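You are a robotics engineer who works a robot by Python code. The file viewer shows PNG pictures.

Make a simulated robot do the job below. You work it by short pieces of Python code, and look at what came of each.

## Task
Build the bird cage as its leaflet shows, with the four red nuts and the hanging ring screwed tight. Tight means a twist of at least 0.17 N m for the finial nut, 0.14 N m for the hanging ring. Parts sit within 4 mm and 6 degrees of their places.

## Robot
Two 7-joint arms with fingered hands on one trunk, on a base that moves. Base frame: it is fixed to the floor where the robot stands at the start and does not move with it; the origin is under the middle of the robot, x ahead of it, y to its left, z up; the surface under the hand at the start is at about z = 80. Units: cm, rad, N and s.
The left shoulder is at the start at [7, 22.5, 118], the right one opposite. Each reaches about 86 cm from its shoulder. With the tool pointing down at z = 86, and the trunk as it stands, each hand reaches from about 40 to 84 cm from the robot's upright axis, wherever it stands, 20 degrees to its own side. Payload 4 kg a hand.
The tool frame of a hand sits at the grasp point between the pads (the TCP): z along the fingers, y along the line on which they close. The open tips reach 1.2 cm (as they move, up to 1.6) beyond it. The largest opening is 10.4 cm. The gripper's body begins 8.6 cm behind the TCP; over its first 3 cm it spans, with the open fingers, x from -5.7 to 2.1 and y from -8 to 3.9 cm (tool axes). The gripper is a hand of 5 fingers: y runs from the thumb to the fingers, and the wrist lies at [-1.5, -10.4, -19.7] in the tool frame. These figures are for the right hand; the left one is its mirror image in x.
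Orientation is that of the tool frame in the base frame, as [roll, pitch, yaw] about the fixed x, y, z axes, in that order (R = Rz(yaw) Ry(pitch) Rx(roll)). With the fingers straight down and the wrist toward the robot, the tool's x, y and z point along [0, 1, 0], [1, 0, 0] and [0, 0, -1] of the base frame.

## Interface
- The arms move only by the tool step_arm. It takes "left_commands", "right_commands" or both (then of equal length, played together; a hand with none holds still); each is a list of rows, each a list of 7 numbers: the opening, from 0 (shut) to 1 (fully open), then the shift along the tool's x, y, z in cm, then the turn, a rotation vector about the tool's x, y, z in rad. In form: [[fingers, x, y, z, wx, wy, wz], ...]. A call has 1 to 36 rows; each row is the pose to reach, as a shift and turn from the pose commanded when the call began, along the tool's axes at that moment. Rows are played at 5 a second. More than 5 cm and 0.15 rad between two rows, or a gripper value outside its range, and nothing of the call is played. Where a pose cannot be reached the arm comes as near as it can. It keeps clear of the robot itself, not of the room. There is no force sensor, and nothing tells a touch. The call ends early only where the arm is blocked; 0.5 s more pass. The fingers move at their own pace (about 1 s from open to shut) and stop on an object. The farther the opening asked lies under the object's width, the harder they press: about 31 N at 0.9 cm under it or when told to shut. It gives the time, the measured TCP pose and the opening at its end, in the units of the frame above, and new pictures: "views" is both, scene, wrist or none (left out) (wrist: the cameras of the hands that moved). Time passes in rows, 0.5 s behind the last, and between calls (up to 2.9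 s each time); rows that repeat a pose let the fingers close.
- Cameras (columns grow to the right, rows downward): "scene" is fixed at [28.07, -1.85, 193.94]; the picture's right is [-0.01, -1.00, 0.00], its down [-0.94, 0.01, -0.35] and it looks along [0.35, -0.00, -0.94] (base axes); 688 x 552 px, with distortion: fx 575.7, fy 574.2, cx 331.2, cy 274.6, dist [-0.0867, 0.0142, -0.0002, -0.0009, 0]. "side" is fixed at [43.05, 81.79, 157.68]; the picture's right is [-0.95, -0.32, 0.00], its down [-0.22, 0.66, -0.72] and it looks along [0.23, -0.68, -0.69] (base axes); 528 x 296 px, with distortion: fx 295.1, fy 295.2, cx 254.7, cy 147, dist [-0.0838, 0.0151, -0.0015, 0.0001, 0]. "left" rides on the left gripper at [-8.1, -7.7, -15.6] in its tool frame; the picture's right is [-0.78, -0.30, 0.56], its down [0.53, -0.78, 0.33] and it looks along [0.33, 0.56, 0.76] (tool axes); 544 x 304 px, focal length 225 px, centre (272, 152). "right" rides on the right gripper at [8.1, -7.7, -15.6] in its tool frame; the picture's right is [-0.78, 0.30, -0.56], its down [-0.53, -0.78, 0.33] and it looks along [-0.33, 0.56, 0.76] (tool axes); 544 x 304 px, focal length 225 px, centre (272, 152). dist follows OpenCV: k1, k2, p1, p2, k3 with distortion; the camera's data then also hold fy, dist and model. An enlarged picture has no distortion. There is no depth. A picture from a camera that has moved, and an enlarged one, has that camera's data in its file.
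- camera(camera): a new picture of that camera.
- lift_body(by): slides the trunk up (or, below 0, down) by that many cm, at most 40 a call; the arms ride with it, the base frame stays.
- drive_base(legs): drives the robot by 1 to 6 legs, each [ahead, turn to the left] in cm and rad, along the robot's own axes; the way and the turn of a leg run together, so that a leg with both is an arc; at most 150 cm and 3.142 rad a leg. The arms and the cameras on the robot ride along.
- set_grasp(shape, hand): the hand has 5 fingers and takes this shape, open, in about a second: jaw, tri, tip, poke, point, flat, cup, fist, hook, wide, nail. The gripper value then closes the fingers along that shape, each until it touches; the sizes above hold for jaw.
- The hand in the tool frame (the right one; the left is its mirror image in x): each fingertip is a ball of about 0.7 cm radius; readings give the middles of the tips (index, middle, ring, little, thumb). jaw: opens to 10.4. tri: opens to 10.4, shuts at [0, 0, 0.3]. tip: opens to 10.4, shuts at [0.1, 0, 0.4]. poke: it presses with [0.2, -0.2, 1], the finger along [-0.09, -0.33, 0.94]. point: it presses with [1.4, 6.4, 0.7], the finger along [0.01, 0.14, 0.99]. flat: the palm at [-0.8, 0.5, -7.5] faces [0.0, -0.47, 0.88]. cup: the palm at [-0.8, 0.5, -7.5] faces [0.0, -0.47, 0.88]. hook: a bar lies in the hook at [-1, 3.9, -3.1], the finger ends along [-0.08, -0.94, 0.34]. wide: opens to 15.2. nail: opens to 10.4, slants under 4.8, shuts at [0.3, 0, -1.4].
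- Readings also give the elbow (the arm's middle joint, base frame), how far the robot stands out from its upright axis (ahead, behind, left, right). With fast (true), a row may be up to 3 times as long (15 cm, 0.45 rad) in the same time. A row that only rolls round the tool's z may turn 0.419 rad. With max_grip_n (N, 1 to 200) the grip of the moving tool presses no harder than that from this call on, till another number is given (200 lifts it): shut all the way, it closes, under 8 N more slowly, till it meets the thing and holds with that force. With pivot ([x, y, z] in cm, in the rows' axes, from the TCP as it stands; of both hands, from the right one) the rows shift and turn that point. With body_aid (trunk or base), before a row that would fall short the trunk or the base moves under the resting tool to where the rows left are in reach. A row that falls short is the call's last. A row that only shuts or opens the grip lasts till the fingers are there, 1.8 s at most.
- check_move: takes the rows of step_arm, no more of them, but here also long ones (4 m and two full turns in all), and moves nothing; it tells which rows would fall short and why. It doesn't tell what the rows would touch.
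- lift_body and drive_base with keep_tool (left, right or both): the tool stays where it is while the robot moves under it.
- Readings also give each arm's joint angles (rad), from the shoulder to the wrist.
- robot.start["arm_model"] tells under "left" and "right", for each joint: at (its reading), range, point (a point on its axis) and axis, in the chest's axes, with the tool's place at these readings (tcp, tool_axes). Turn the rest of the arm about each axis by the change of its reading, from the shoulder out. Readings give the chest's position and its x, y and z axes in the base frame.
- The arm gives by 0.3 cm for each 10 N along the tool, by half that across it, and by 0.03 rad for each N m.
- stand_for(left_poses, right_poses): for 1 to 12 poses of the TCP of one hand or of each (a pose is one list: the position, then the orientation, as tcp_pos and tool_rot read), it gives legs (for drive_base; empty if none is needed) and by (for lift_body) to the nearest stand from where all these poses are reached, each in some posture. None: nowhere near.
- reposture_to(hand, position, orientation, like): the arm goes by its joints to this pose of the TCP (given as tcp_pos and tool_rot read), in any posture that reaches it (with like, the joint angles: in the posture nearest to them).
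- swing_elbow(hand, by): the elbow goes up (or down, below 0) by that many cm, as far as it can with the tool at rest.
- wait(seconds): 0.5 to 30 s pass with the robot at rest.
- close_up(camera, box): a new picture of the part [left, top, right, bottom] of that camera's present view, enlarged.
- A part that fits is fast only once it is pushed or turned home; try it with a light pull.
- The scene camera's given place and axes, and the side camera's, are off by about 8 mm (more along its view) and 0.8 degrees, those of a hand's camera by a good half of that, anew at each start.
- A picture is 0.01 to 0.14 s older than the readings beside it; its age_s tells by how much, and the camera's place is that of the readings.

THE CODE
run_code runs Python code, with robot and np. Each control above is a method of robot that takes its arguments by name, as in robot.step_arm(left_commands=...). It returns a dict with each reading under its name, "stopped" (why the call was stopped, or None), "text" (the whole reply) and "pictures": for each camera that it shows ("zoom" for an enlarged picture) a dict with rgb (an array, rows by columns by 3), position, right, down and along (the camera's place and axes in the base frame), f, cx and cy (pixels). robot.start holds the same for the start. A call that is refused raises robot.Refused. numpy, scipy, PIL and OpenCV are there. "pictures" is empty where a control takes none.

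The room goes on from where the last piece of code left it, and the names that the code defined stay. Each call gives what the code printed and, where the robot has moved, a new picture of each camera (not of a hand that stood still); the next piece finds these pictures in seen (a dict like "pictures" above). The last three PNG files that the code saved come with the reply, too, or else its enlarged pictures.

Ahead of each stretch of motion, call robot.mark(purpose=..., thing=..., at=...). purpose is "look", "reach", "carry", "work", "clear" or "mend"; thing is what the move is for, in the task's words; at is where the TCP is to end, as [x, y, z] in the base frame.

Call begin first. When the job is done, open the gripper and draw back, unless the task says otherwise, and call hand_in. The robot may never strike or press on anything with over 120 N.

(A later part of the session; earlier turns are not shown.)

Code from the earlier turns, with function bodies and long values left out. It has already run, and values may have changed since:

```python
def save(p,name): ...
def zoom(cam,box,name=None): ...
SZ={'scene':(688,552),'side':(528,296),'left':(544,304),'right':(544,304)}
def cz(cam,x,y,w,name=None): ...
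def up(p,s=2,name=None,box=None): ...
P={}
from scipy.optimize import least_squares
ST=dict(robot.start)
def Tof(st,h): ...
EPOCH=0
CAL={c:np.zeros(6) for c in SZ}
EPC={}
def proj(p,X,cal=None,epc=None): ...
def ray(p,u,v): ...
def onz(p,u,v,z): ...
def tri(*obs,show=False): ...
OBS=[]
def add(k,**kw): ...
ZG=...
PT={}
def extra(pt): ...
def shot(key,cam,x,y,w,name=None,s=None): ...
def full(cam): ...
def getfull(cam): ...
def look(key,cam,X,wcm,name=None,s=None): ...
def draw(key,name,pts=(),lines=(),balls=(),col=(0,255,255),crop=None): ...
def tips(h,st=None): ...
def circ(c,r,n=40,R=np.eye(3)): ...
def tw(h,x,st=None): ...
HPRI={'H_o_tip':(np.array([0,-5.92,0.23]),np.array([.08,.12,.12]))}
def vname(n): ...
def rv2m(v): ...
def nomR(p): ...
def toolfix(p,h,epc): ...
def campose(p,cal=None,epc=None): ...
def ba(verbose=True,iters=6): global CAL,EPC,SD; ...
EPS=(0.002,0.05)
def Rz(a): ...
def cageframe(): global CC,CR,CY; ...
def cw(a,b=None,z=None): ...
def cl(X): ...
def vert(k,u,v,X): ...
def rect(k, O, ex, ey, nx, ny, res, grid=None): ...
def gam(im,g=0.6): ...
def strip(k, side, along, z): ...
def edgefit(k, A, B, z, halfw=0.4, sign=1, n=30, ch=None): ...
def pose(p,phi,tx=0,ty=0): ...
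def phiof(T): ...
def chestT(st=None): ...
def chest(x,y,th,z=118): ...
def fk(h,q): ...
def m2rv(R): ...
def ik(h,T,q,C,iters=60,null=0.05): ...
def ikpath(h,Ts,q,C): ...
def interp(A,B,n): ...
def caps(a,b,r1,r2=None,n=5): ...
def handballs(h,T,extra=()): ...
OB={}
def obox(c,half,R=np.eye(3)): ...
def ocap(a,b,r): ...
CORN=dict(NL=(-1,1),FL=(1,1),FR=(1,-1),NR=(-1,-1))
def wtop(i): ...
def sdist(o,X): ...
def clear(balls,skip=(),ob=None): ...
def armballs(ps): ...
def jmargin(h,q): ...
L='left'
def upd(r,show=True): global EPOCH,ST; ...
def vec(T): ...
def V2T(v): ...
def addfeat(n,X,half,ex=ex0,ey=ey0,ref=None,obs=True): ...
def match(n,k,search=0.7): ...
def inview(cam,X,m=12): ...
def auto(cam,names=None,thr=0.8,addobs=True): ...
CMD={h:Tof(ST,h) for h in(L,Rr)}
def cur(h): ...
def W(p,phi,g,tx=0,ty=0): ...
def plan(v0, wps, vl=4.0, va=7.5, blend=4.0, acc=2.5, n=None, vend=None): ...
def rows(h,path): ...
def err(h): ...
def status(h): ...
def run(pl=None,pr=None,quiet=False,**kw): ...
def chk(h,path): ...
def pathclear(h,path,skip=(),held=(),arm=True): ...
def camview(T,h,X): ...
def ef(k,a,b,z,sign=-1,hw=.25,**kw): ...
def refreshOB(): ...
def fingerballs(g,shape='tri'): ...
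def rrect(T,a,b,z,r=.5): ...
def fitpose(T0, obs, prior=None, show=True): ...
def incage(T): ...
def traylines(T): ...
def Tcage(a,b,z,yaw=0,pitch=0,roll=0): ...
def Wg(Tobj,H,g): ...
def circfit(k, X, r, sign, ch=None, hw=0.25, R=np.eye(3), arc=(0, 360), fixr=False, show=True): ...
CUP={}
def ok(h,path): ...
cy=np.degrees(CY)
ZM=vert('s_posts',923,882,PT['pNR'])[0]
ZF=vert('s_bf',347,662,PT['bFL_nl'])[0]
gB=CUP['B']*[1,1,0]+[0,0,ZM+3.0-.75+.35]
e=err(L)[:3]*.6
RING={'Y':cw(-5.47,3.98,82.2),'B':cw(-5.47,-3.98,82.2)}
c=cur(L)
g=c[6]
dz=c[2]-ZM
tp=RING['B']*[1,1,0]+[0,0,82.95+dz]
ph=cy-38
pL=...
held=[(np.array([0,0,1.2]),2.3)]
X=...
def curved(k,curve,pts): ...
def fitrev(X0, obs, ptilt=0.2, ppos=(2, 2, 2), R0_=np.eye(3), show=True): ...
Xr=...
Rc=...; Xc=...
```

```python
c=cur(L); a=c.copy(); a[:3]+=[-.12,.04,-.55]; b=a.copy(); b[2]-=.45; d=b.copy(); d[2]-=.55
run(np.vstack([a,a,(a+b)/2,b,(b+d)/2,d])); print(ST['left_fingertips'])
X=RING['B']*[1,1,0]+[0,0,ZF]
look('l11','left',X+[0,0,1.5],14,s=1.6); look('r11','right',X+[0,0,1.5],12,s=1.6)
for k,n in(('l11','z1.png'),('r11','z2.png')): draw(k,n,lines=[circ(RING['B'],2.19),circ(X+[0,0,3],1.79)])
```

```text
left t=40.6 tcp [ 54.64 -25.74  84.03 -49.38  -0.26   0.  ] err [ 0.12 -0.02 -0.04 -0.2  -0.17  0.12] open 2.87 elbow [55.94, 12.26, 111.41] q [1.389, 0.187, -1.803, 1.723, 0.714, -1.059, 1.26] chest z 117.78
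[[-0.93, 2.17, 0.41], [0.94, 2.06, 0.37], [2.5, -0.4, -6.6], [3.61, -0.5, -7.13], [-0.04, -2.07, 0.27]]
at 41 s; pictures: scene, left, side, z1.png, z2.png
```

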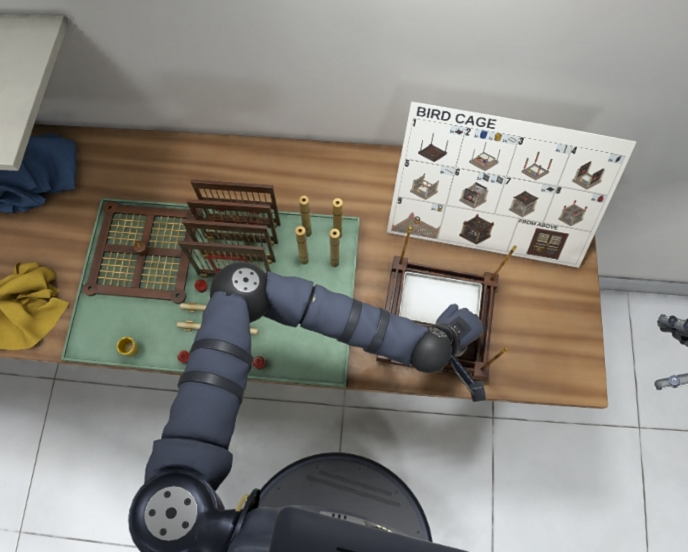

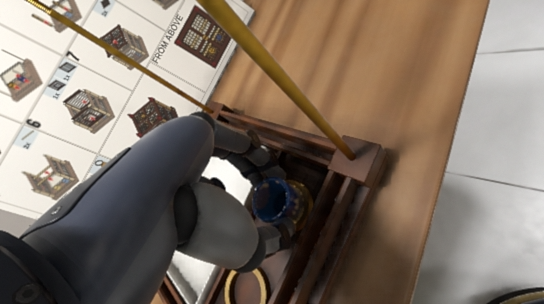

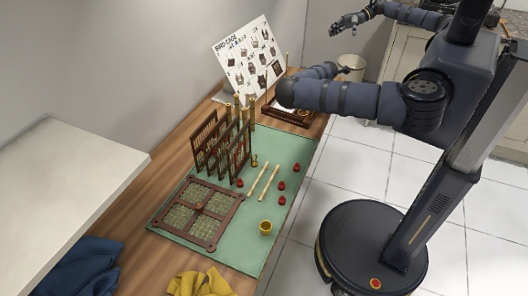

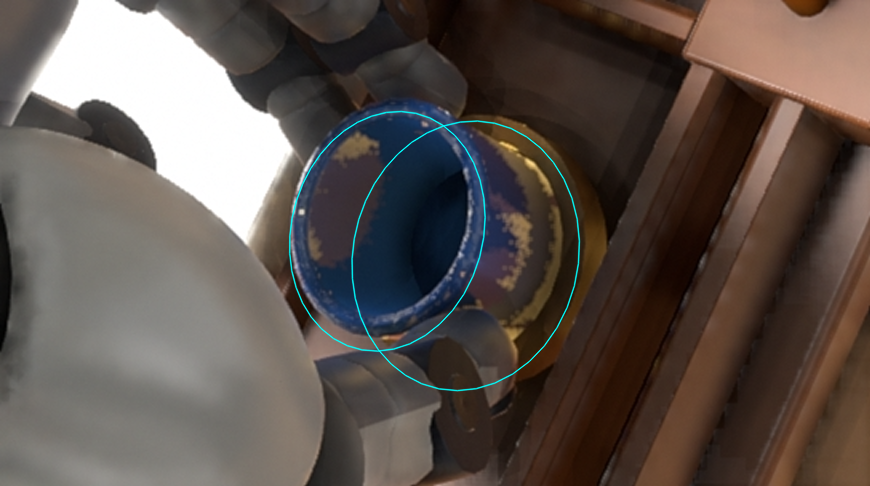

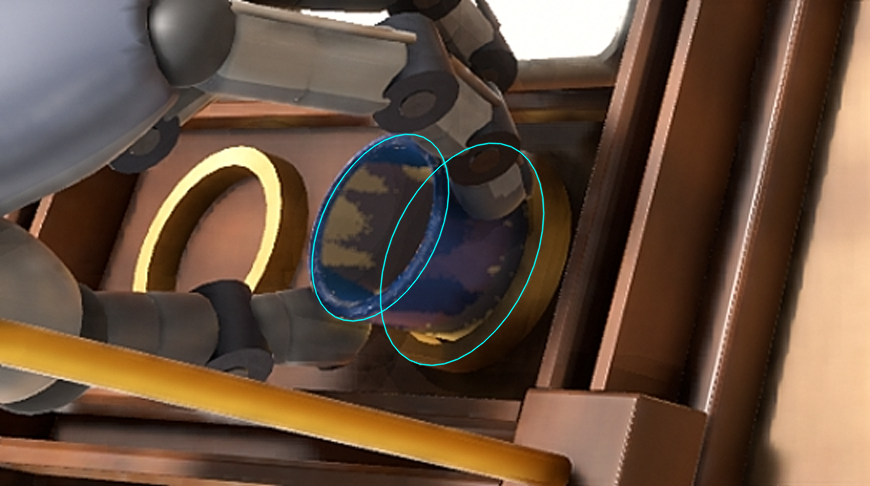

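```python
c=cur(L); c1=c+[0,0,-.15,0,0,0,0]; c2=c1.copy(); c2[6]=.42
gY=CUP['Y']*[1,1,0]+[0,0,ZM+3.0-.75+.35]
p2=plan(c2,[W(c[:3]+[0,0,22],c[3],.5),W([67,14,105],-50,.5),W(gY+[1.5,-2,14],-50,.52),W(gY+[0,0,3.5],-50,.52)],blend=[3,14,5])
pL=np.vstack([c1,c2,p2]); pathclear(L,pL,skip=['table'])
if ok(L,pL):
    robot.mark(purpose='reach',thing='yellow cup',at=list(map(float,gY))); run(pL); print(ST['left_fingertips'])
    look('s7','scene',cw(-4,0,83),20,s=1.2); draw('s7','z1.png',lines=[circ(RING['B']*[1,1,0]+[0,0,ZF+3],1.79)])
    look('l8','left',CUP['Y'],14,s=1.6); draw('l8','z2.png',lines=[circ(CUP['Y'],1.5)],balls=[(x,.7) for x in tips(L)[[0,1,4]]])
    Xy=circfit('l8',CUP['Y'],1.5,1,hw=.25)[0]; print(Xy-CUP['Y'])
```

```text
rows 29 hand (3.2, 'rodNL', 9, 0) arm (0.9, 'rodNL', 1, 1) held (99,)
left t=47.6 tcp [ 54.78  39.57  87.   -49.95   0.02  -0.06] err [ 0.03 -0.01  0.03 -0.02  0.06  0.05] open 5.29 elbow [19.78, 50.61, 116.42] q [1.639, 2.068, -1.957, 1.878, 2.005, -0.848, -1.025] chest z 117.76
[[-0.88, 3.32, 0.35], [0.87, 3.39, 0.38], [2.55, -0.69, -5.55], [3.59, -0.91, -6.17], [-0.01, -3.51, 0.29]]
l8 circle [54.64  39.564 83.946] r 1.490 inl 0.91
[-0.11  -0.019  0.   ]
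at 48 s; pictures: scene, left, side, z1.png, z2.png
```

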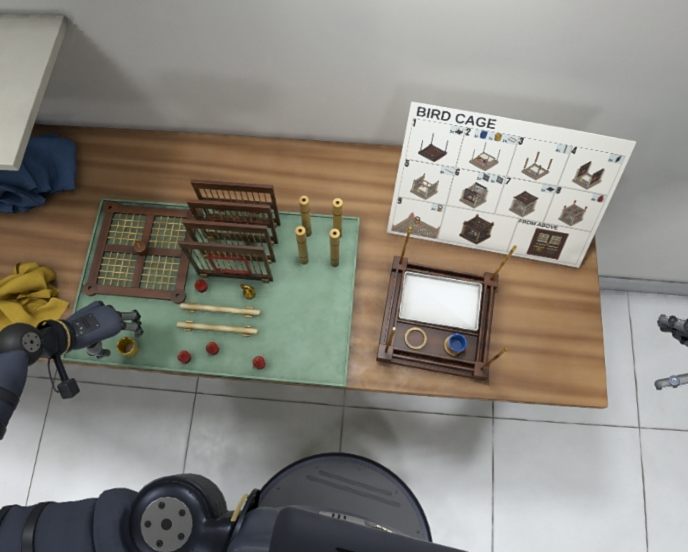

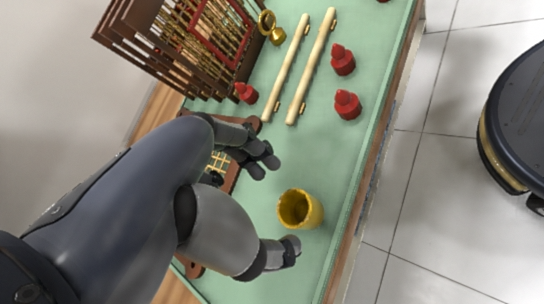

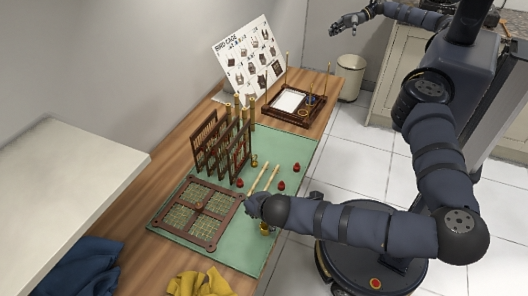

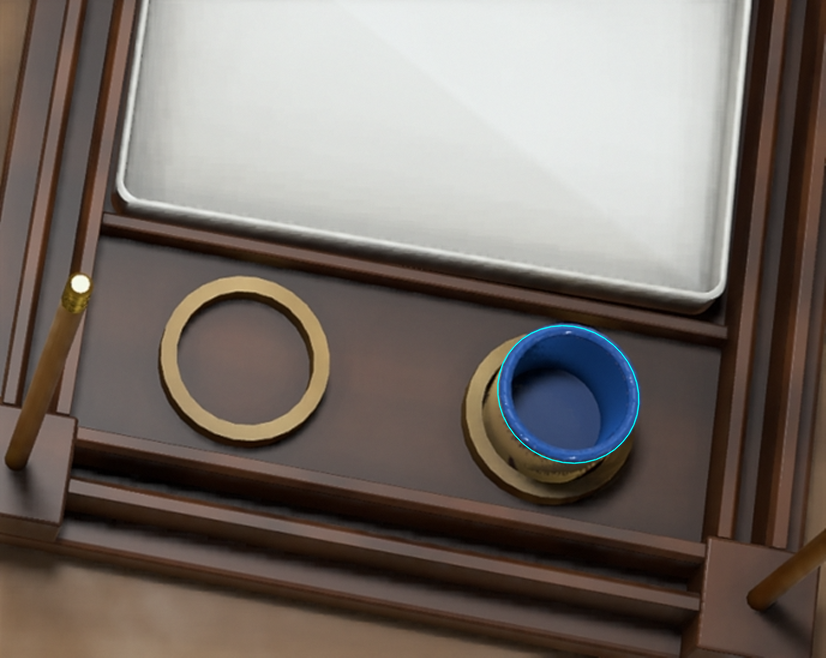

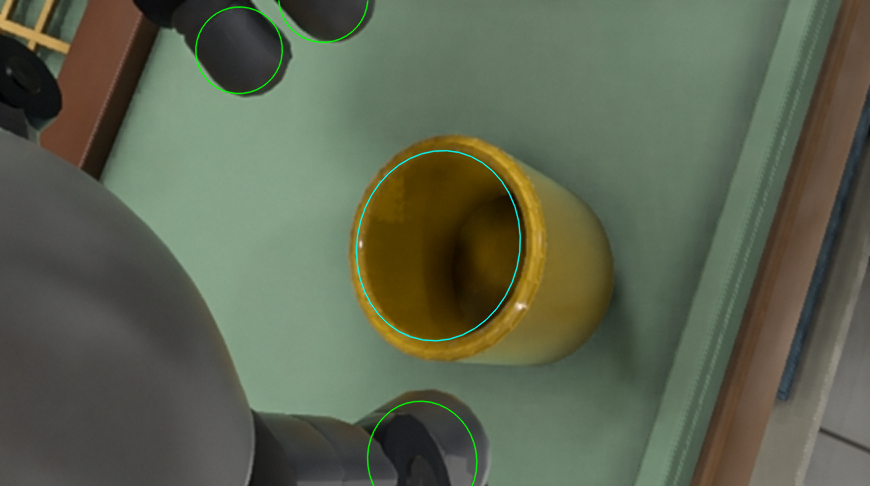

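```python
seen_ep=set()
for k,p in P.items():
    if p['cam'] in('left','right') and (p['cam'],p['ep']) not in seen_ep:
        seen_ep.add((p['cam'],p['ep'])); T=p['TL' if p['cam']=='left' else 'TR']; R=T[:3,:3].T@nomR(p)
        print(k,p['ep'],(T[:3,:3].T@(np.array(p['position'])-T[:3,3])).round(3),R[:,2].round(4),R[:,0].round(4),p['f'],p['cx'],p['cy'])
```

```text
r_b1 0 [  8.146  -7.899 -15.623] [-0.332  0.556  0.762] [-0.777  0.297 -0.555] 1226.0 908.5 -228.8
l_roof 0 [ -8.165  -7.771 -15.513] [0.333 0.555 0.762] [-0.776 -0.297  0.556] 817.3 177.7 104.9
a1_left_lf0 1 [ -8.073  -7.957 -15.605] [0.334 0.556 0.761] [-0.776 -0.296  0.557] 1463.9 -796.9 741.8
a1_right_lf0 1 [  8.159  -7.849 -15.649] [-0.337  0.555  0.76 ] [-0.775  0.296 -0.559] 1463.9 1315.5 567.1
a3_left_lf2 3 [ -8.261  -7.881 -15.39 ] [0.335 0.553 0.763] [-0.777 -0.296  0.556] 1463.9 1190.8 584.0
a3_right_lf1 3 [  8.226  -7.817 -15.575] [-0.333  0.557  0.761] [-0.775  0.299 -0.557] 1463.9 694.9 217.6
l3_t 4 [ -8.237  -7.748 -15.559] [0.336 0.555 0.761] [-0.776 -0.295  0.558] 354.4 279.5 125.5
r4 5 [  8.099  -7.817 -15.425] [-0.333  0.555  0.762] [-0.775  0.298 -0.556] 696.6 825.3 138.6
l4 5 [ -8.015  -7.805 -15.608] [0.332 0.557 0.762] [-0.777 -0.296  0.555] 368.4 251.9 185.8
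r5 6 [  8.113  -7.8   -15.425] [-0.334  0.555  0.762] [-0.775  0.298 -0.557] 1177.7 757.7 -92.3
l5 6 [ -8.131  -7.804 -15.449] [0.334 0.558 0.759] [-0.776 -0.295  0.558] 455.8 224.7 182.8
r6 8 [  8.122  -7.801 -15.429] [-0.333  0.555  0.762] [-0.775  0.298 -0.556] 1009.0 687.7 -57.3
r7 10 [  8.115  -7.807 -15.44 ] [-0.333  0.555  0.762] [-0.775  0.298 -0.556] 1050.6 662.9 -83.9
l8 16 [ -8.147  -7.769 -15.469] [0.335 0.554 0.762] [-0.777 -0.296  0.556] 777.7 202.8 -40.0
cBleft 12 [ -8.016  -7.806 -15.703] [0.336 0.556 0.76 ] [-0.775 -0.295  0.558] 1095.6 164.8 -122.4
l9 13 [ -8.05   -7.783 -15.603] [0.334 0.556 0.761] [-0.775 -0.297  0.557] 945.0 274.3 -57.0
ringrY 13 [  8.089  -7.844 -15.523] [-0.334  0.555  0.762] [-0.775  0.298 -0.557] 1463.9 949.8 -424.2
l10 14 [ -8.136  -7.83  -15.666] [0.336 0.556 0.76 ] [-0.775 -0.296  0.559] 739.1 230.7 -21.3
r10 14 [  8.083  -7.833 -15.516] [-0.333  0.555  0.762] [-0.775  0.298 -0.557] 1463.9 830.3 -410.5
l11 15 [ -8.333  -7.801 -15.566] [0.335 0.555 0.761] [-0.775 -0.297  0.558] 728.0 246.5 -18.6
r11 15 [  8.092  -7.834 -15.521] [-0.333  0.555  0.762] [-0.775  0.298 -0.557] 1463.9 805.6 -419.6
at 48 s; pictures: none, as the robot has not moved
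```

```python
CMD[L][:3,3]+=[.06,-.07,0]
def toolfix(p,h,epc):
    T=p['TL' if h=='left' else 'TR']; e=epc.get(('T'+h,p['ep']))
    if e is None: return T[:3,:3],T[:3,3],np.eye(3)
    D=rv2m(e[:3]); return D@T[:3,:3],T[:3,3]+e[3:],D
def campose(p,cal=None,epc=None):
    cal=cal or CAL; epc=EPC if epc is None else epc
    R=nomR(p); c=cal[p['cam']]
    t=np.array(p['position'])+R@c[3:6]; R=R@rv2m(c[:3]); e=epc.get((p['cam'],p['ep']))
    if e is not None: R=rv2m(e[:3])@R; t=t+e[3:]
    return R,t
def ba(verbose=True,iters=5):
    global CAL,EPC,SD
    names=sorted(set(vname(o[1]) for o in OBS))
    for n in names:
        if n not in PT: PT[n]=tri(*[(k,u,v) for k,m,u,v in OBS if m==n])
    cams=list(SZ); eps=set()
    for k,n,u,v in OBS:
        p=P[k]
        if p['cam'] in('left','right'): eps.add((p['cam'],p['ep']))
        if n[:2] in('L_','R_'): eps.add(('Tleft' if n[0]=='L' else 'Tright',p['ep']))
    eps=sorted(eps); ic={c:6*i for i,c in enumerate(cams)}; ie={e:24+6*i for i,e in enumerate(eps)}; o0=24+6*len(eps); ip={n:o0+3*i for i,n in enumerate(names)}
    x=np.concatenate([CAL[c] for c in cams]+[EPC.get(e,np.zeros(6)) for e in eps]+[PT[n] for n in names]); N=len(x)
    byk={}
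    for o in OBS: byk.setdefault(o[0],[]).append(o)
    def unpack(x): return {c:x[i:i+6] for c,i in ic.items()},{e:x[i:i+6] for e,i in ie.items()},{n:x[i:i+3] for n,i in ip.items()}
    def rk(k,cal,epc,pt):
        p=P[k]; Xs=[]
        for o in byk[k]:
            X=pt[vname(o[1])]
            if o[1][:2] in('L_','R_'):
                R,t,_=toolfix(p,'left' if o[1][0]=='L' else 'right',epc); X=R@(X*([-1,1,1] if o[1][0]=='L' else 1))+t
            Xs.append(X)
        return (proj(p,np.array(Xs),cal,epc)-np.array([o[2:4] for o in byk[k]]))
    def rp(cal,epc,pt):
        r=[]
        for c in cams:
            s=(0.008,np.array([.4,.4,.8])) if c in('scene','side') else (0.0045,np.array([.25,.25,.5]))
            r+=[cal[c][:3]/s[0],cal[c][3:]/s[1]]
        for e in eps: r+=[epc[e][:3]/EPS[0],epc[e][3:]/EPS[1]]
        for g in ZG:
            z=np.array([pt[n][2] for n in g if n in pt]); r.append((z-z.mean())/0.01)
        for n,(m,s) in HPRI.items(): r.append((pt[n]-m)/s)
        r.append(extra(pt)); return np.concatenate(r)
    for it in range(iters):
        U=unpack(x); H=np.eye(N)*1e-4; g=np.zeros(N); D=[]
        for k,os_ in byk.items():
            p=P[k]; e=rk(k,*U)
            sig=np.array([(4. if '_o_' in o[1] else 1.5) for o in os_]); en=np.linalg.norm(e,axis=1)/sig
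            w=np.repeat(1/sig/(1+(en/2.5)**2)**.25,2)
            idx=list(range(ic[p['cam']],ic[p['cam']]+6))
            for h in [p['cam']]+list(set('Tleft' if o[1][0]=='L' else 'Tright' for o in os_ if o[1][:2] in('L_','R_'))):
                if (h,p['ep']) in ie: idx+=list(range(ie[(h,p['ep'])],ie[(h,p['ep'])]+6))
            for n in set(vname(o[1]) for o in os_): idx+=list(range(ip[n],ip[n]+3))
            J=np.zeros((2*len(os_),len(idx)))
            for j,i in enumerate(idx):
                x[i]+=1e-5; J[:,j]=(rk(k,*U)-e).ravel()/1e-5; x[i]-=1e-5
            J*=w[:,None]; H[np.ix_(idx,idx)]+=J.T@J; g[idx]+=J.T@(e.ravel()*w); D+=[(k,o[1],ee) for o,ee in zip(os_,e)]
        r0=rp(*U)
        if it==0:
            Jp=np.zeros((len(r0),N))
            for i in range(N):
                x[i]+=1e-5; Jp[:,i]=(rp(*U)-r0)/1e-5; x[i]-=1e-5
        H+=Jp.T@Jp; g+=Jp.T@r0; dx=np.linalg.solve(H,-g); x=x+dx
    cal,epc,pt=unpack(x); CAL=cal; EPC.update(epc); PT.update(pt); SD=unpack(np.sqrt(np.diag(np.linalg.inv(H))))
    E=np.array([np.linalg.norm(d[2]) for d in D])
    if verbose:
        print('rms',np.sqrt((E**2).mean()).round(2),'worst',[(D[i][0],D[i][1],D[i][2].round(1).tolist()) for i in np.argsort(-E)[:4]])
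        for c in cams: print(c,np.degrees(CAL[c][:3]),CAL[c][3:],' sd',np.degrees(SD[0][c][:3]),SD[0][c][3:])
        print('epoch rms',np.degrees(np.sqrt(np.mean([EPC[e][:3]**2 for e in eps]))).round(3),np.sqrt(np.mean([EPC[e][3:]**2 for e in eps])).round(3))
EPS=(0.002,0.075)
LF=['lf%d'%i for i in range(12)]
def loc(cam,names=None,extra_obs=(),keep=False):
    # refine this moment's pose of a hand camera from known marks
    n0=len(OBS); 
    import io,contextlib
    with contextlib.redirect_stdout(io.StringIO()): auto(cam,names or LF,thr=.88)
    o=[(k,PT[n],(u,v)) for k,n,u,v in OBS if P[k]['cam']==cam and P[k]['ep']==EPOCH]+list(extra_obs)
    if not keep: del OBS[n0:]
    if not o: print('loc',cam,'no marks'); return
    def res(x): return np.concatenate([(proj(k,X,None,{(cam,EPOCH):x})-uv)/1.2 for k,X,uv in o]+[x[:3]/EPS[0],x[3:]/EPS[1]])
    s=least_squares(res,np.zeros(6),loss='soft_l1',f_scale=2.,x_scale=[.002]*3+[.07]*3); EPC[(cam,EPOCH)]=s.x
    print('loc',cam,len(o),'marks rms %.1f'%(1.2*np.sqrt((s.fun[:-6]**2).mean())),np.degrees(s.x[:3]).round(2),s.x[3:].round(2))
robot.mark(purpose='reach',thing='yellow cup',at=list(map(float,gY)))
pL=plan(cur(L),[W(gY,-50,.46)],vl=1.6); pL=np.vstack([pL,W(gY,-50,0.2)])
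run(pL,max_grip_n=12); print(ST['left_fingertips'])
c=cur(L); g=c[6]; dz=c[2]-ZM; tp=RING['Y']*[1,1,0]+[0,0,82.95+dz]; ph=cy-108
pL=plan(c,[W(c[:3]+[0,0,4],-50,g),W(c[:3]+[3,-4,19],-56,g),W([64,10,106],-85,g),W([tp[0],tp[1],106],ph,g),W(tp,ph,g)],blend=[2,6,12,4])
pathclear(L,pL,skip=['table'],held=held)
if 2.6<ST['left_opening']<3.6 and ok(L,pL):
    robot.mark(purpose='carry',thing='yellow cup',at=list(map(float,tp-[0,0,1.5]))); run(pL); print(ST['left_fingertips'])
    loc('left',keep=True); loc('right',keep=True)
    X=Tof(ST,L)[:3,3]
    look('l10','left',X-[0,0,1.5],14,'z1.png',s=2); look('r10','right',X-[0,0,1.5],12,'z2.png',s=2); look('s10','scene',X-[0,0,1.5],12,'z3.png',s=1.3)
```

```text
left t=49.9 tcp [ 54.74  39.65  83.45 -49.95   0.02  -0.06] err [-0.01  0.07 -0.02 -0.02  0.06  0.05] open 3.03 elbow [21.01, 50.72, 115.46] q [1.658, 2.033, -2.08, 1.833, 2.033, -0.757, -1.1] chest z 117.76
[[-0.92, 2.05, 0.42], [0.96, 1.98, 0.28], [2.49, -0.68, -6.02], [3.5, -0.79, -6.59], [-0.01, -2.06, 0.2]]
rows 26 hand (3.1, 'rodNL', 3, 25) arm (6.3, 'rodNL', 0, 25) held (4.0, 'rodNL', 0, 17)
left t=55.8 tcp [  56.17  -17.97   85.54 -119.22   -0.26    0.06] err [-0.06 -0.03 -0.01 -0.26  0.08  0.28] open 2.88 elbow [56.48, 20.59, 110.41] q [1.321, 0.435, -1.616, 1.539, 1.824, -0.93, -0.846] chest z 118.04
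[[-0.76, 2.2, 0.39], [0.96, 1.98, 0.28], [2.5, -0.35, -6.58], [3.65, -0.6, -6.93], [0.05, -2.04, 0.3]]
loc left 1 marks rms 0.1 [-0.03 -0.05  0.17] [0.06 0.03 0.03]
loc right 10 marks rms 0.3 [-0.01 -0.03 -0.03] [-0.07 -0.03  0.05]
at 56 s; pictures: scene, left, side, z1.png, z2.png, z3.png
```

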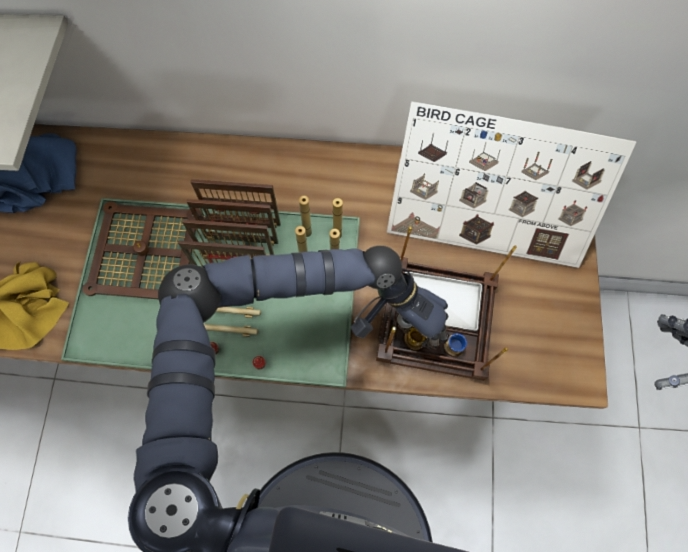

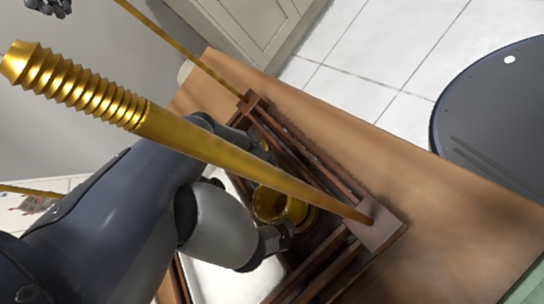

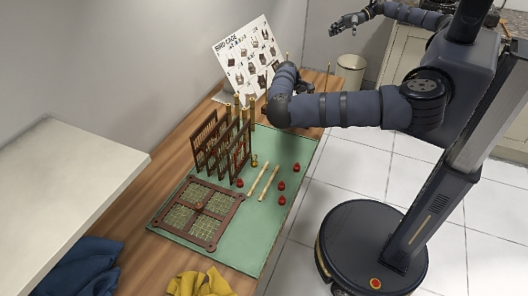

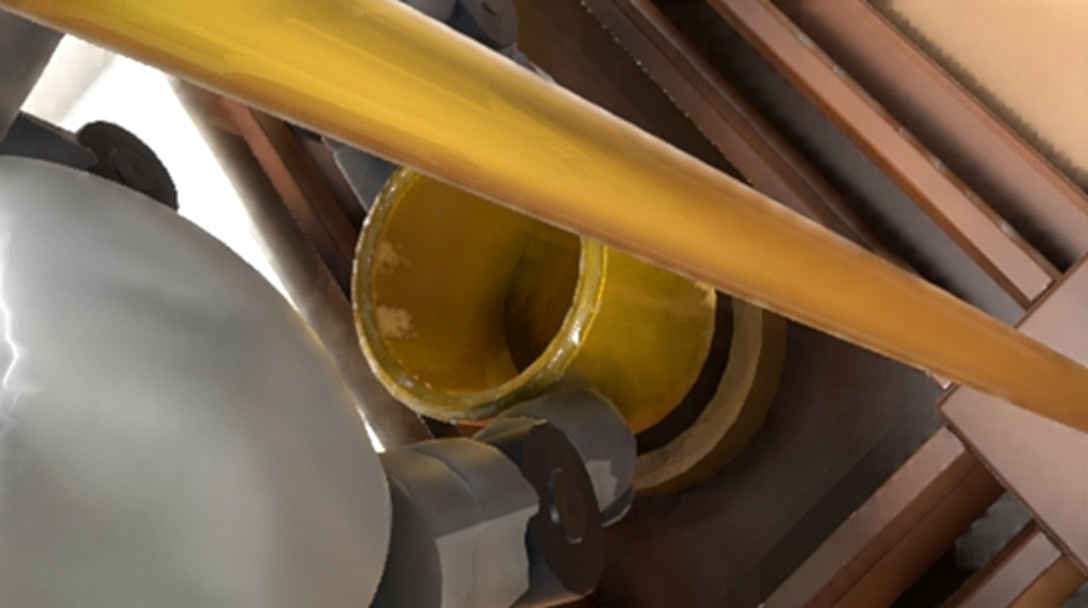

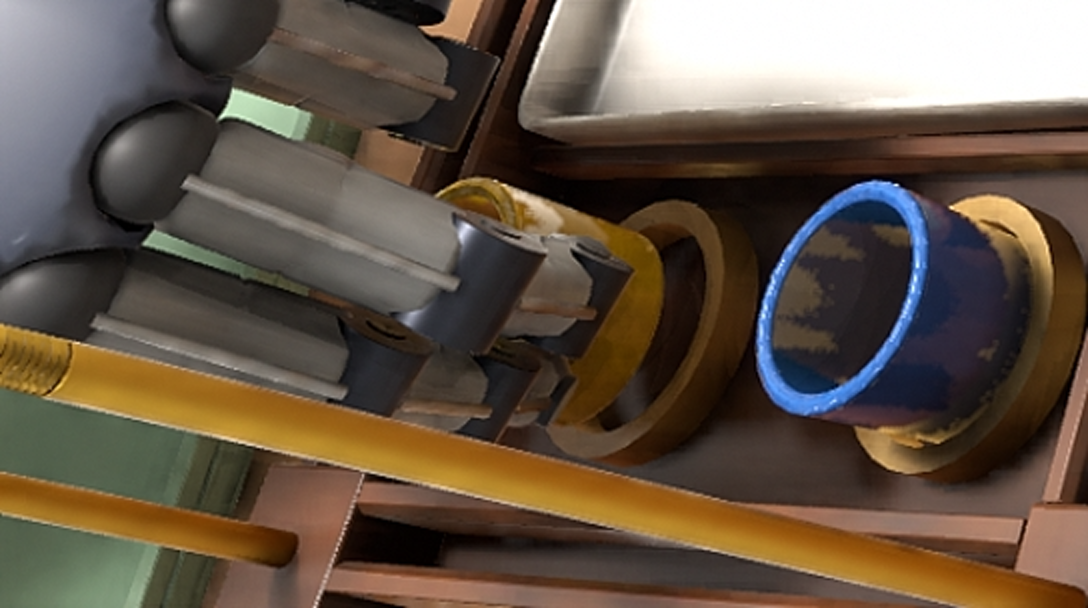

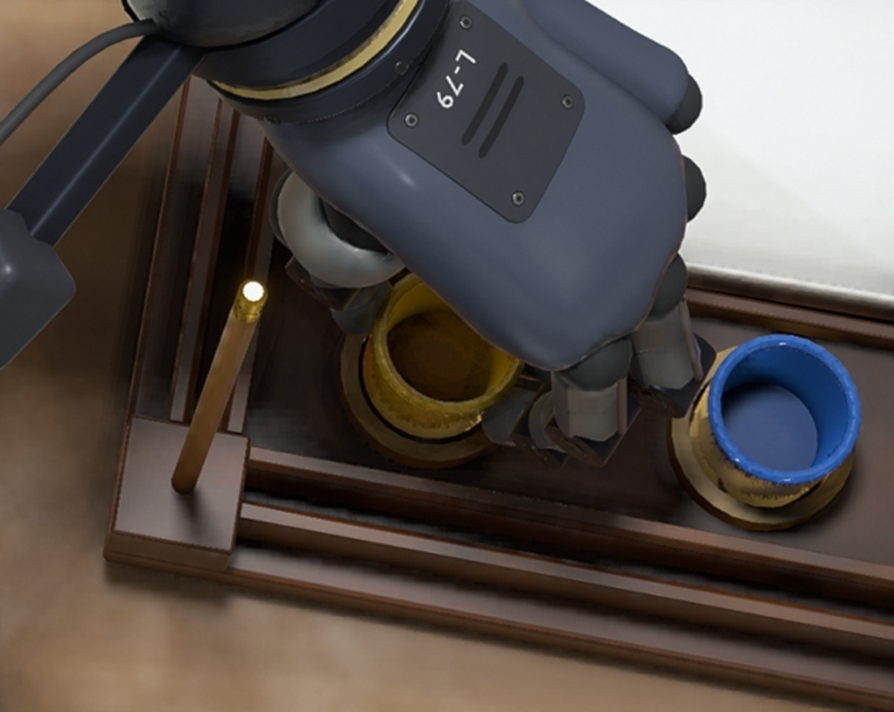

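```python
add('s10',L_sfi=(518,198),L_sfl=(568,102),L_sri=(412,120),L_srl=(465,22))
def anchor(k,curve,pts):
    # shift this picture's camera so that a known curve fits
    p=P[k]; key=(p['cam'],p['ep']); e0=EPC.get(key,np.zeros(6)).copy()
    def res(x): EPC[key]=e0+np.r_[0,0,0,x]; return np.r_[np.concatenate([curved(k,c,q) for c,q in zip(curve,pts)])/1.5,x/.08]
    s=least_squares(res,np.zeros(3),x_scale=.05); EPC[key]=e0+np.r_[0,0,0,s.x]; print('anchor',k,s.x.round(3),'rms %.1f'%(1.5*np.sqrt((s.fun[:-3]**2).mean())))
anchor('l10',[circ(RING['Y'],1.782,90),circ(RING['Y'],2.19,90)],[[(732,310),(728,355),(712,400),(680,437),(640,455)],[(763,320),(755,375),(730,425),(690,468),(640,490)]])
Xc,Rc=fitrev(np.array([*X[:2],82.9]),[('l10',2.98,1.79,[(352,290),(360,230),(385,185),(362,350),(390,395),(440,419),(606,260),(595,320),(565,370)]),('l10',0.0,1.7,[(715,300),(712,340),(695,380),(668,413),(640,432)]),
 ('r10',2.98,1.79,[(440,195),(460,181),(485,178)]),('r10',0,1.7,[(655,248),(664,280),(660,320),(645,360),(615,398),(580,421)]),('s10',2.98,1.79,[(372,335),(378,365),(400,392),(440,410),(480,405),(510,385),(385,300)]),('s10',0,1.7,[(368,390),(390,420),(430,438),(465,433)])])
print(Xc-RING['Y'])
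ims=[draw(k,None,lines=[circ(RING['Y'],1.782),circ(Xc,1.7,R=Rc),circ(Xc+Rc[:,2]*2.98,1.79,R=Rc),circ(RING['B']*[1,1,0]+[0,0,ZF+3],1.79)]) for k in('l10','r10')]
save(np.vstack([ims[0][100:520],ims[1][130:520]]),'z1.png')
```

```text
anchor l10 [ 0.071  0.054 -0.013] rms 0.9
fit rms px 2.3 at [ 56.107 -17.856  82.92 ] axis [-0.016  0.002  1.   ] sd [0.02  0.015 0.016 0.005 0.009]
[-0.122  0.084  0.774]
at 56 s; pictures: z1.png
```

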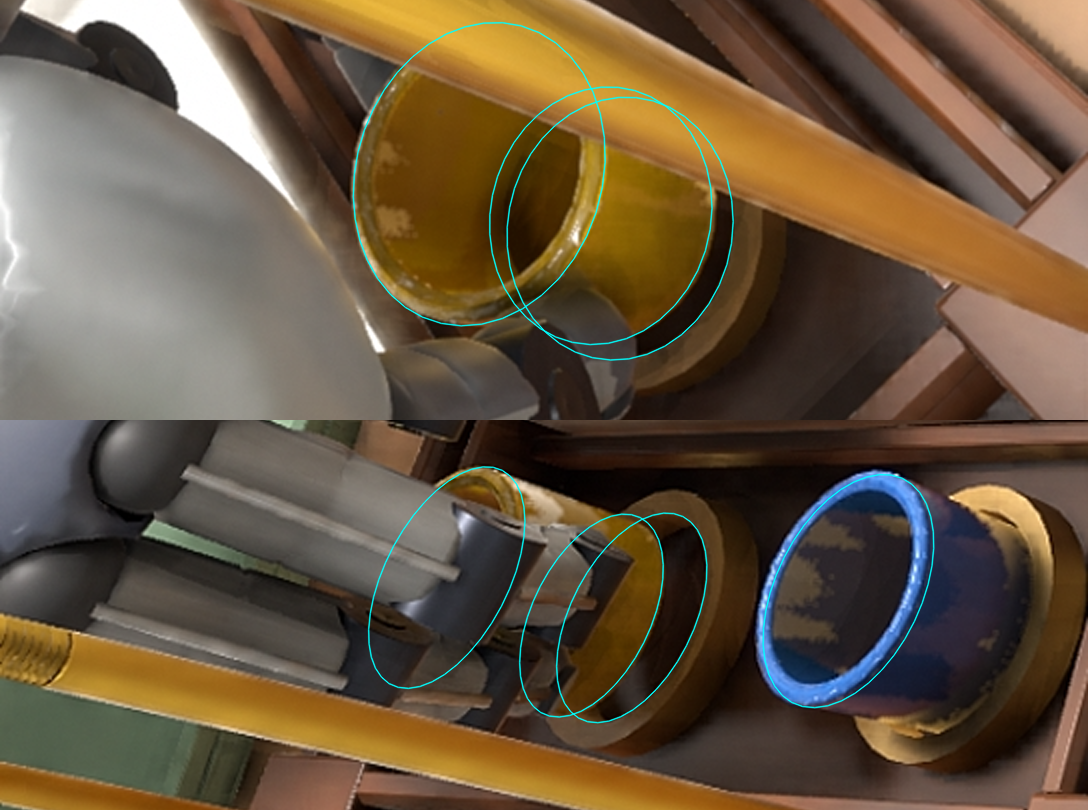

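```python
c=cur(L); a=c.copy(); a[:3]+=[.12,-.08,-.45]; b=a.copy(); b[2]-=.45; d=b.copy(); d[2]-=.6
run(np.vstack([a,a,(a+b)/2,b,(b+d)/2,d])); print(ST['left_fingertips'])
X=RING['Y']*[1,1,0]+[0,0,ZF]; loc('right')
look('l11','left',X+[0,0,1.5],14,s=1.25); look('r11','right',X+[0,0,1.5],12,s=1.25)
save(np.hstack([draw(k,None,lines=[circ(RING['Y'],2.19),circ(X+[0,0,3.03],1.79)]) for k in('l11','r11')]),'z1.png')
ba(); cageframe(); cy=np.degrees(CY); refreshOB()
```

```text
left t=57.8 tcp [  56.22  -17.98   84.07 -119.34   -0.26   -0.  ] err [-0.13  0.04  0.02 -0.23  0.13  0.16] open 2.88 elbow [56.21, 19.86, 110.16] q [1.311, 0.424, -1.644, 1.51, 1.838, -0.904, -0.88] chest z 118.06
[[-0.76, 2.2, 0.39], [0.96, 1.98, 0.28], [2.5, -0.35, -6.58], [3.65, -0.6, -6.93], [0.05, -2.04, 0.3]]
loc right 10 marks rms 0.3 [-0.01 -0.02 -0.03] [-0.05 -0.03  0.06]
rms 0.81 worst [('s1_a', 'bFR_nl', [2.4, -0.1]), ('s_br', 'bNR_nl', [0.3, -2.3]), ('d0_R', 'R_o_ipip', [1.0, 2.0]), ('s_bf', 'bFL_nr', [-2.0, -1.0])]
scene [ 0.105 -0.445 -0.043] [-0.225  0.04  -0.09 ]  sd [0.05  0.047 0.061] [0.087 0.095 0.154]
side [-0.104 -0.392  0.39 ] [ 0.112  0.162 -1.046]  sd [0.051 0.062 0.057] [0.113 0.117 0.162]
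left [ 0.157 -0.209 -0.329] [-0.05  -0.423  1.038]  sd [0.086 0.076 0.08 ] [0.076 0.062 0.083]
right [0.25  0.043 0.435] [ 0.009 -0.025 -0.264]  sd [0.081 0.079 0.081] [0.087 0.076 0.09 ]
epoch rms 0.037 0.036
cage [ 60.678 -22.923   0.   ] -11.508041732146294 18.980826505347615 18.977262214971674 ztip 100.51780086782522 zblock 83.36660662984352
at 58 s; pictures: scene, left, side, z1.png
```

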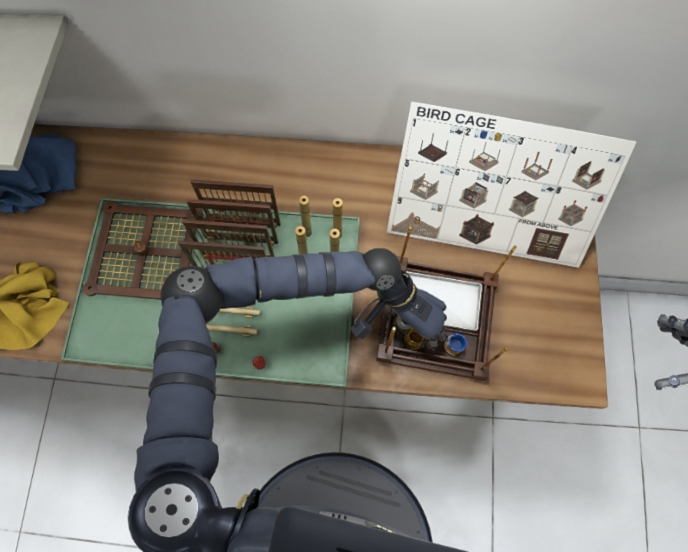

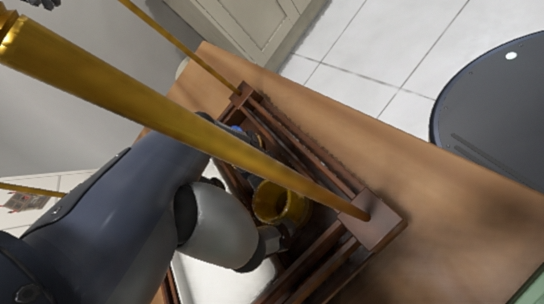

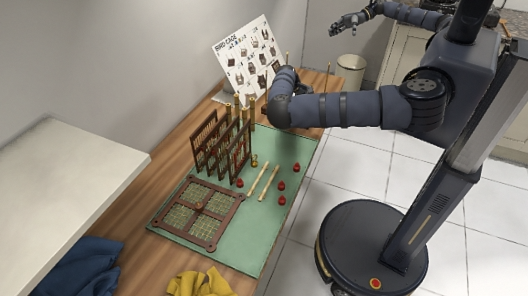

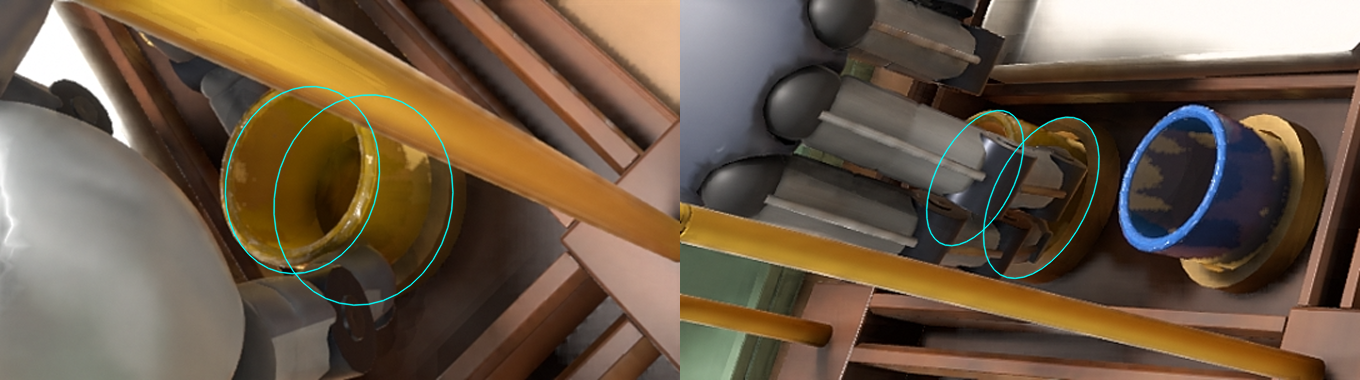

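```python
ZM=vert('s_posts',923,882,PT['pNR'])[0]; ZF=vert('s_bf',347,662,PT['bFL_nl'])[0]; ZB=PT['bNL_fl'][2]; ZT=PT['rNL'][2]; print(ZM,ZF,ZB,ZT,PT['pNR'])
PH=-60
def postgrip(X,ph=PH): return np.array([*(X[:2]-Rz(np.radians(ph))[:2,0]*.1),X[2]-2.0+.35])
for c_ in CORN: print(c_,clear(handballs(L,pose(postgrip(PT['p'+c_]),PH),fingerballs(.36)),skip=['table','post'+c_]))
c=cur(L); c1=c+[0,0,-.1,0,0,0,0]; c2=c1.copy(); c2[6]=.42
gP=postgrip(PT['pNR'])
p2=plan(c2,[W(c[:3]+[0,0,21],c[3],.42),W(gP+[0,0,11],PH,.38),W(gP+[0,0,4],PH,.38)],blend=[3,5])
pL=np.vstack([c1,c2,p2]); pathclear(L,pL,skip=['table'])
def seepost(n,X=None):
    X=PT['p'+n] if X is None else X; o=[]; ims=[]
    for cam in('left','scene','side'):
        k='po'+cam; look(k,cam,X,7,s=.8); Xc,r_,uv=circfit(k,X,.37,1,hw=.3,show=False); print(cam,(Xc-X).round(2),'r %.2f'%r_,end='; ')
        im=draw(k,None,lines=[circ(X,.93)]); h_=im.shape[0]; ims.append(im[h_//2-118:h_//2+118,:420])
    print(); save(np.hstack(ims),'z1.png')
if ok(L,pL):
    robot.mark(purpose='reach',thing='post',at=list(map(float,gP))); run(pL); seepost('NR')
```

```text
80.87883332525712 81.43217300870178 83.36660662984352 100.51780086782522 [73.097 -1.966 95.93 ]
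NL (2.0, 'postNR', 34)
FL (2.0, 'postFR', 34)
FR (2.6, 'postFL', 59)
NR (2.1, 'postFR', 54)
rows 19 hand (2.0, 'postNR', 32, 18) arm (5.7, 'rodNL', 0, 0) held (99,)
left t=62.8 tcp [ 73.07  -1.86  98.27 -60.03   0.09  -0.29] err [ 0.02  0.02 -0.01 -0.06  0.29 -0.03] open 3.97 elbow [52.71, 34.37, 119.49] q [1.658, 0.887, -1.682, 1.67, 1.6, -0.876, 0.042] chest z 117.72
left [-0.07 -0.08  0.  ] r 0.36; scene [-0.03 -0.01  0.  ] r 0.37; side [ 0.05 -0.1   0.  ] r 0.40;
at 63 s; pictures: scene, left, side, z1.png
```

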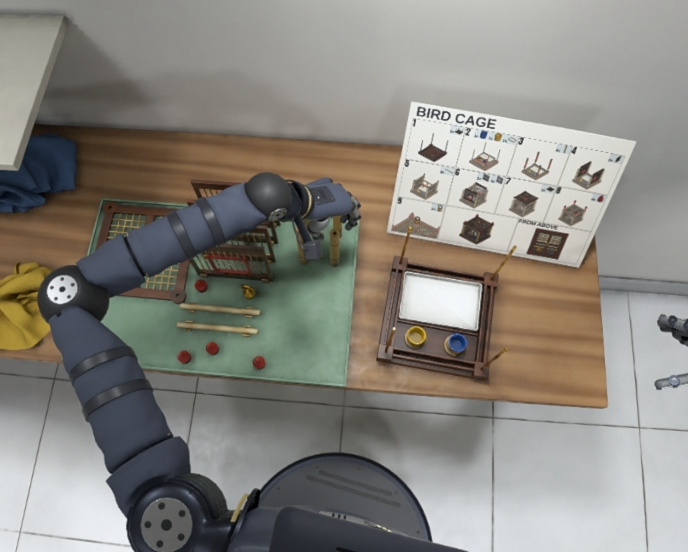

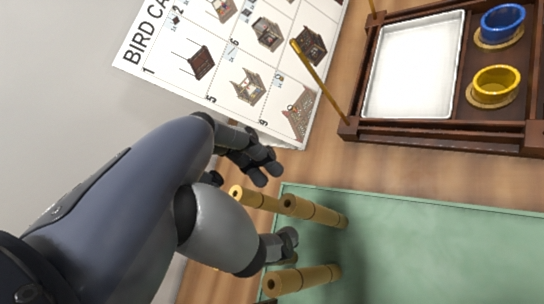

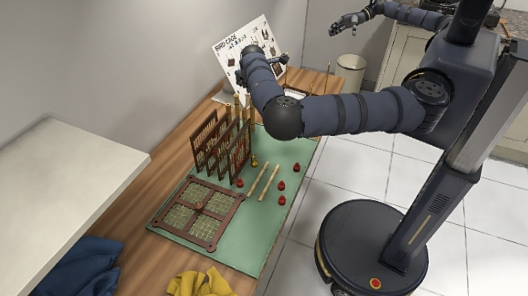

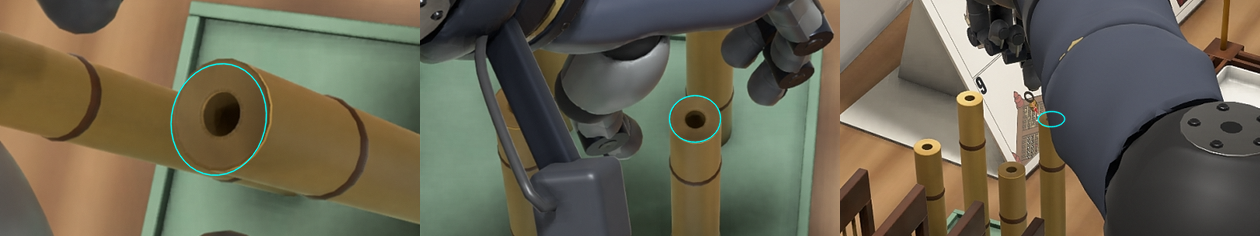

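```python
POSTL=PT['pNR'][2]-ZM
def grip_post(n,rod,ph=PH,via=None):
    gP=postgrip(PT['p'+n]); robot.mark(purpose='reach',thing='post',at=list(map(float,gP)))
    pL=plan(cur(L),[W(gP,PH,.30)],vl=1.8); pL=np.vstack([pL,W(gP,PH,0.05)])
    run(pL,max_grip_n=10); print(ST['left_fingertips'])
    OB.pop('post'+n); c=cur(L); g=c[6]; dz=c[2]-ZM; X=PT['r'+rod]; tp=postgrip(X,ph); tp[2]=ZT+.9+dz
    held=caps([0,.1,-1.2],[0,.1,dz-.5],.95,n=12)
    mid=c[:3]+(via if via is not None else np.array([0,-4,22.5]))
    pL=plan(c,[W(c[:3]+[0,0,5],PH,g),W(mid,PH,g),W(tp+[0,0,2.2],ph,g),W(tp,ph,g)],blend=[3,4,1.5],vl=3.6)
    pathclear(L,pL[:-3],skip=['table'],held=held)
    if 1.2<ST['left_opening']<2.2 and ok(L,pL):
        robot.mark(purpose='carry',thing='post',at=list(map(float,[tp[0],tp[1],ZB+dz]))); run(np.vstack([pL,pL[-1:]])); print(ST['left_fingertips'])
        return True
def showpost(rod):
    loc('left'); loc('right'); X=PT['r'+rod]
    ims=[]
    for cam in('left','right'):
        look(cam[0]+'p',cam,X+[0,0,1.5],9,s=2.2); ims.append(draw(cam[0]+'p',None,lines=[circ(X,.21)]))
    save(ims[0],'z1.png'); save(ims[1],'z2.png')
    look('sp','scene',X+[0,0,2],9,s=1.6); draw('sp','z3.png',lines=[circ(X,.21)])
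if grip_post('NR','FR'): showpost('FR')
```

```text
left t=65.2 tcp [ 72.98  -1.87  94.22 -60.15   0.03  -0.23] err [-0.07  0.01 -0.06 -0.08  0.22 -0.15] open 1.05 elbow [53.05, 34.17, 117.75] q [1.581, 0.88, -1.698, 1.662, 1.543, -0.805, 0.045] chest z 117.71
[[-0.87, 1.35, 0.48], [0.83, 1.28, 0.43], [2.52, -0.78, -6.04], [3.59, -0.7, -6.6], [-0.11, -1.19, 0.3]]
rows 14 hand (2.9, 'postFR', 54, 0) arm (13.4, 'w1', 0, 0) held (2.6, 'rodFL', 11, 9)
at 65 s; pictures: scene, left, side
```

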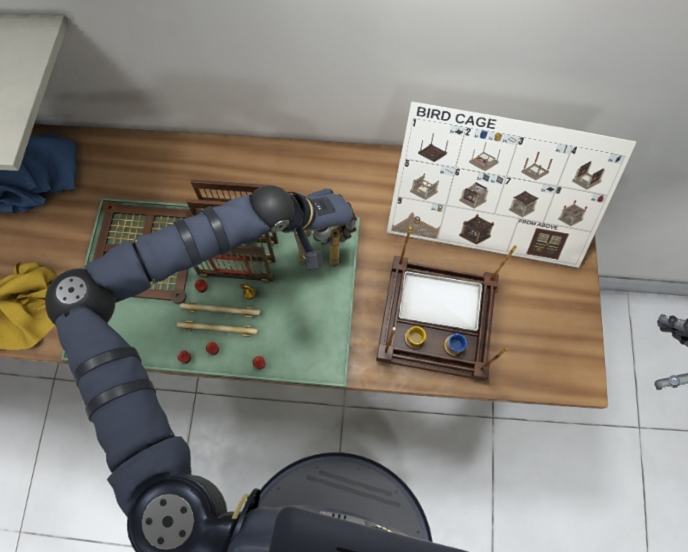

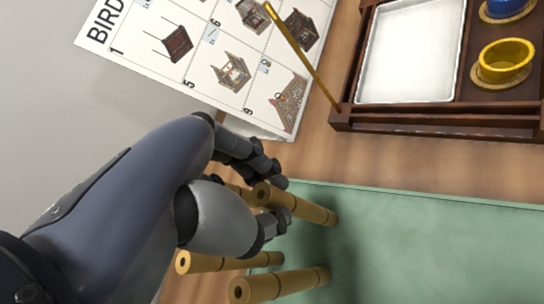

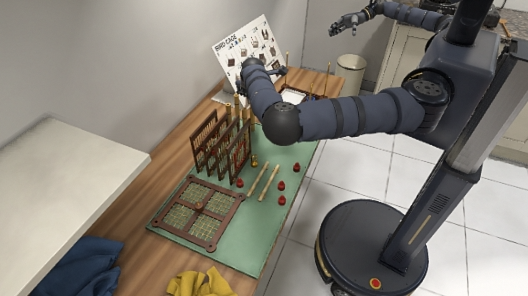

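```python
def postgrip(X,ph=PH): return np.array([*(X[:2]-Rz(np.radians(ph))[:2,0]*.2),X[2]-2.0+.35])
def close_post(n):
    gP=postgrip(PT['p'+n]); robot.mark(purpose='reach',thing='post',at=list(map(float,gP)))
    pL=plan(cur(L),[W(gP,PH,.30)],vl=1.8); pL=np.vstack([pL,W(gP,PH,0.0)])
    run(pL,max_grip_n=10); print(ST['left_fingertips']); OB.pop('post'+n)
    return .8<ST['left_opening']<2.2
def carry_post(rod,ph=PH,via=None,corr=(0,0)):
    c=cur(L); g=c[6]; dz=c[2]-ZM; X=PT['r'+rod]; tp=postgrip(X,ph); tp[2]=ZT+.9+dz; tp[:2]+=corr
    held=caps([0,.2,-1.2],[0,.2,dz-.5],.95,n=12)
    mid=c[:3]+(via if via is not None else np.array([0,-4,22.5]))
    pL=plan(c,[W(c[:3]+[0,0,5],PH,g),W(mid,PH,g),W(tp+[0,0,2.2],ph,g),W(tp,ph,g)],blend=[3,4,1.5],vl=3.4,acc=3)
    pathclear(L,pL[:-3],skip=['table'],held=held)
    if ok(L,pL):
        robot.mark(purpose='carry',thing='post',at=list(map(float,[tp[0],tp[1],ZB+dz]))); run(np.vstack([pL,pL[-1:]])); print(ST['left_fingertips'])
        return True
if carry_post('FR'): showpost('FR')
```

```text
rows 16 hand (2.7, 'postFR', 54, 0) arm (13.1, 'w1', 0, 0) held (2.6, 'rodFL', 11, 10)
left t=69.5 tcp [ 68.   -33.99 114.84 -60.15   0.03   0.17] err [ 0.02 -0.06  0.02  0.12 -0.13 -0.15] open 1.22 elbow [52.64, 4.09, 128.49] q [1.887, -0.08, -1.573, 0.846, 1.691, -1.124, 0.222] chest z 118.22
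[[-0.77, 1.31, 0.36], [0.86, 1.35, 0.41], [2.53, -0.44, -6.61], [3.71, -0.69, -7.09], [0.05, -1.21, 0.12]]
loc left 5 marks rms 0.4 [ 0.02  0.02 -0.02] [-0.1   0.03  0.09]
loc right 10 marks rms 0.2 [-0.   -0.02 -0.01] [-0.02 -0.01  0.04]
at 70 s; pictures: scene, left, side, z1.png, z2.png, z3.png
```

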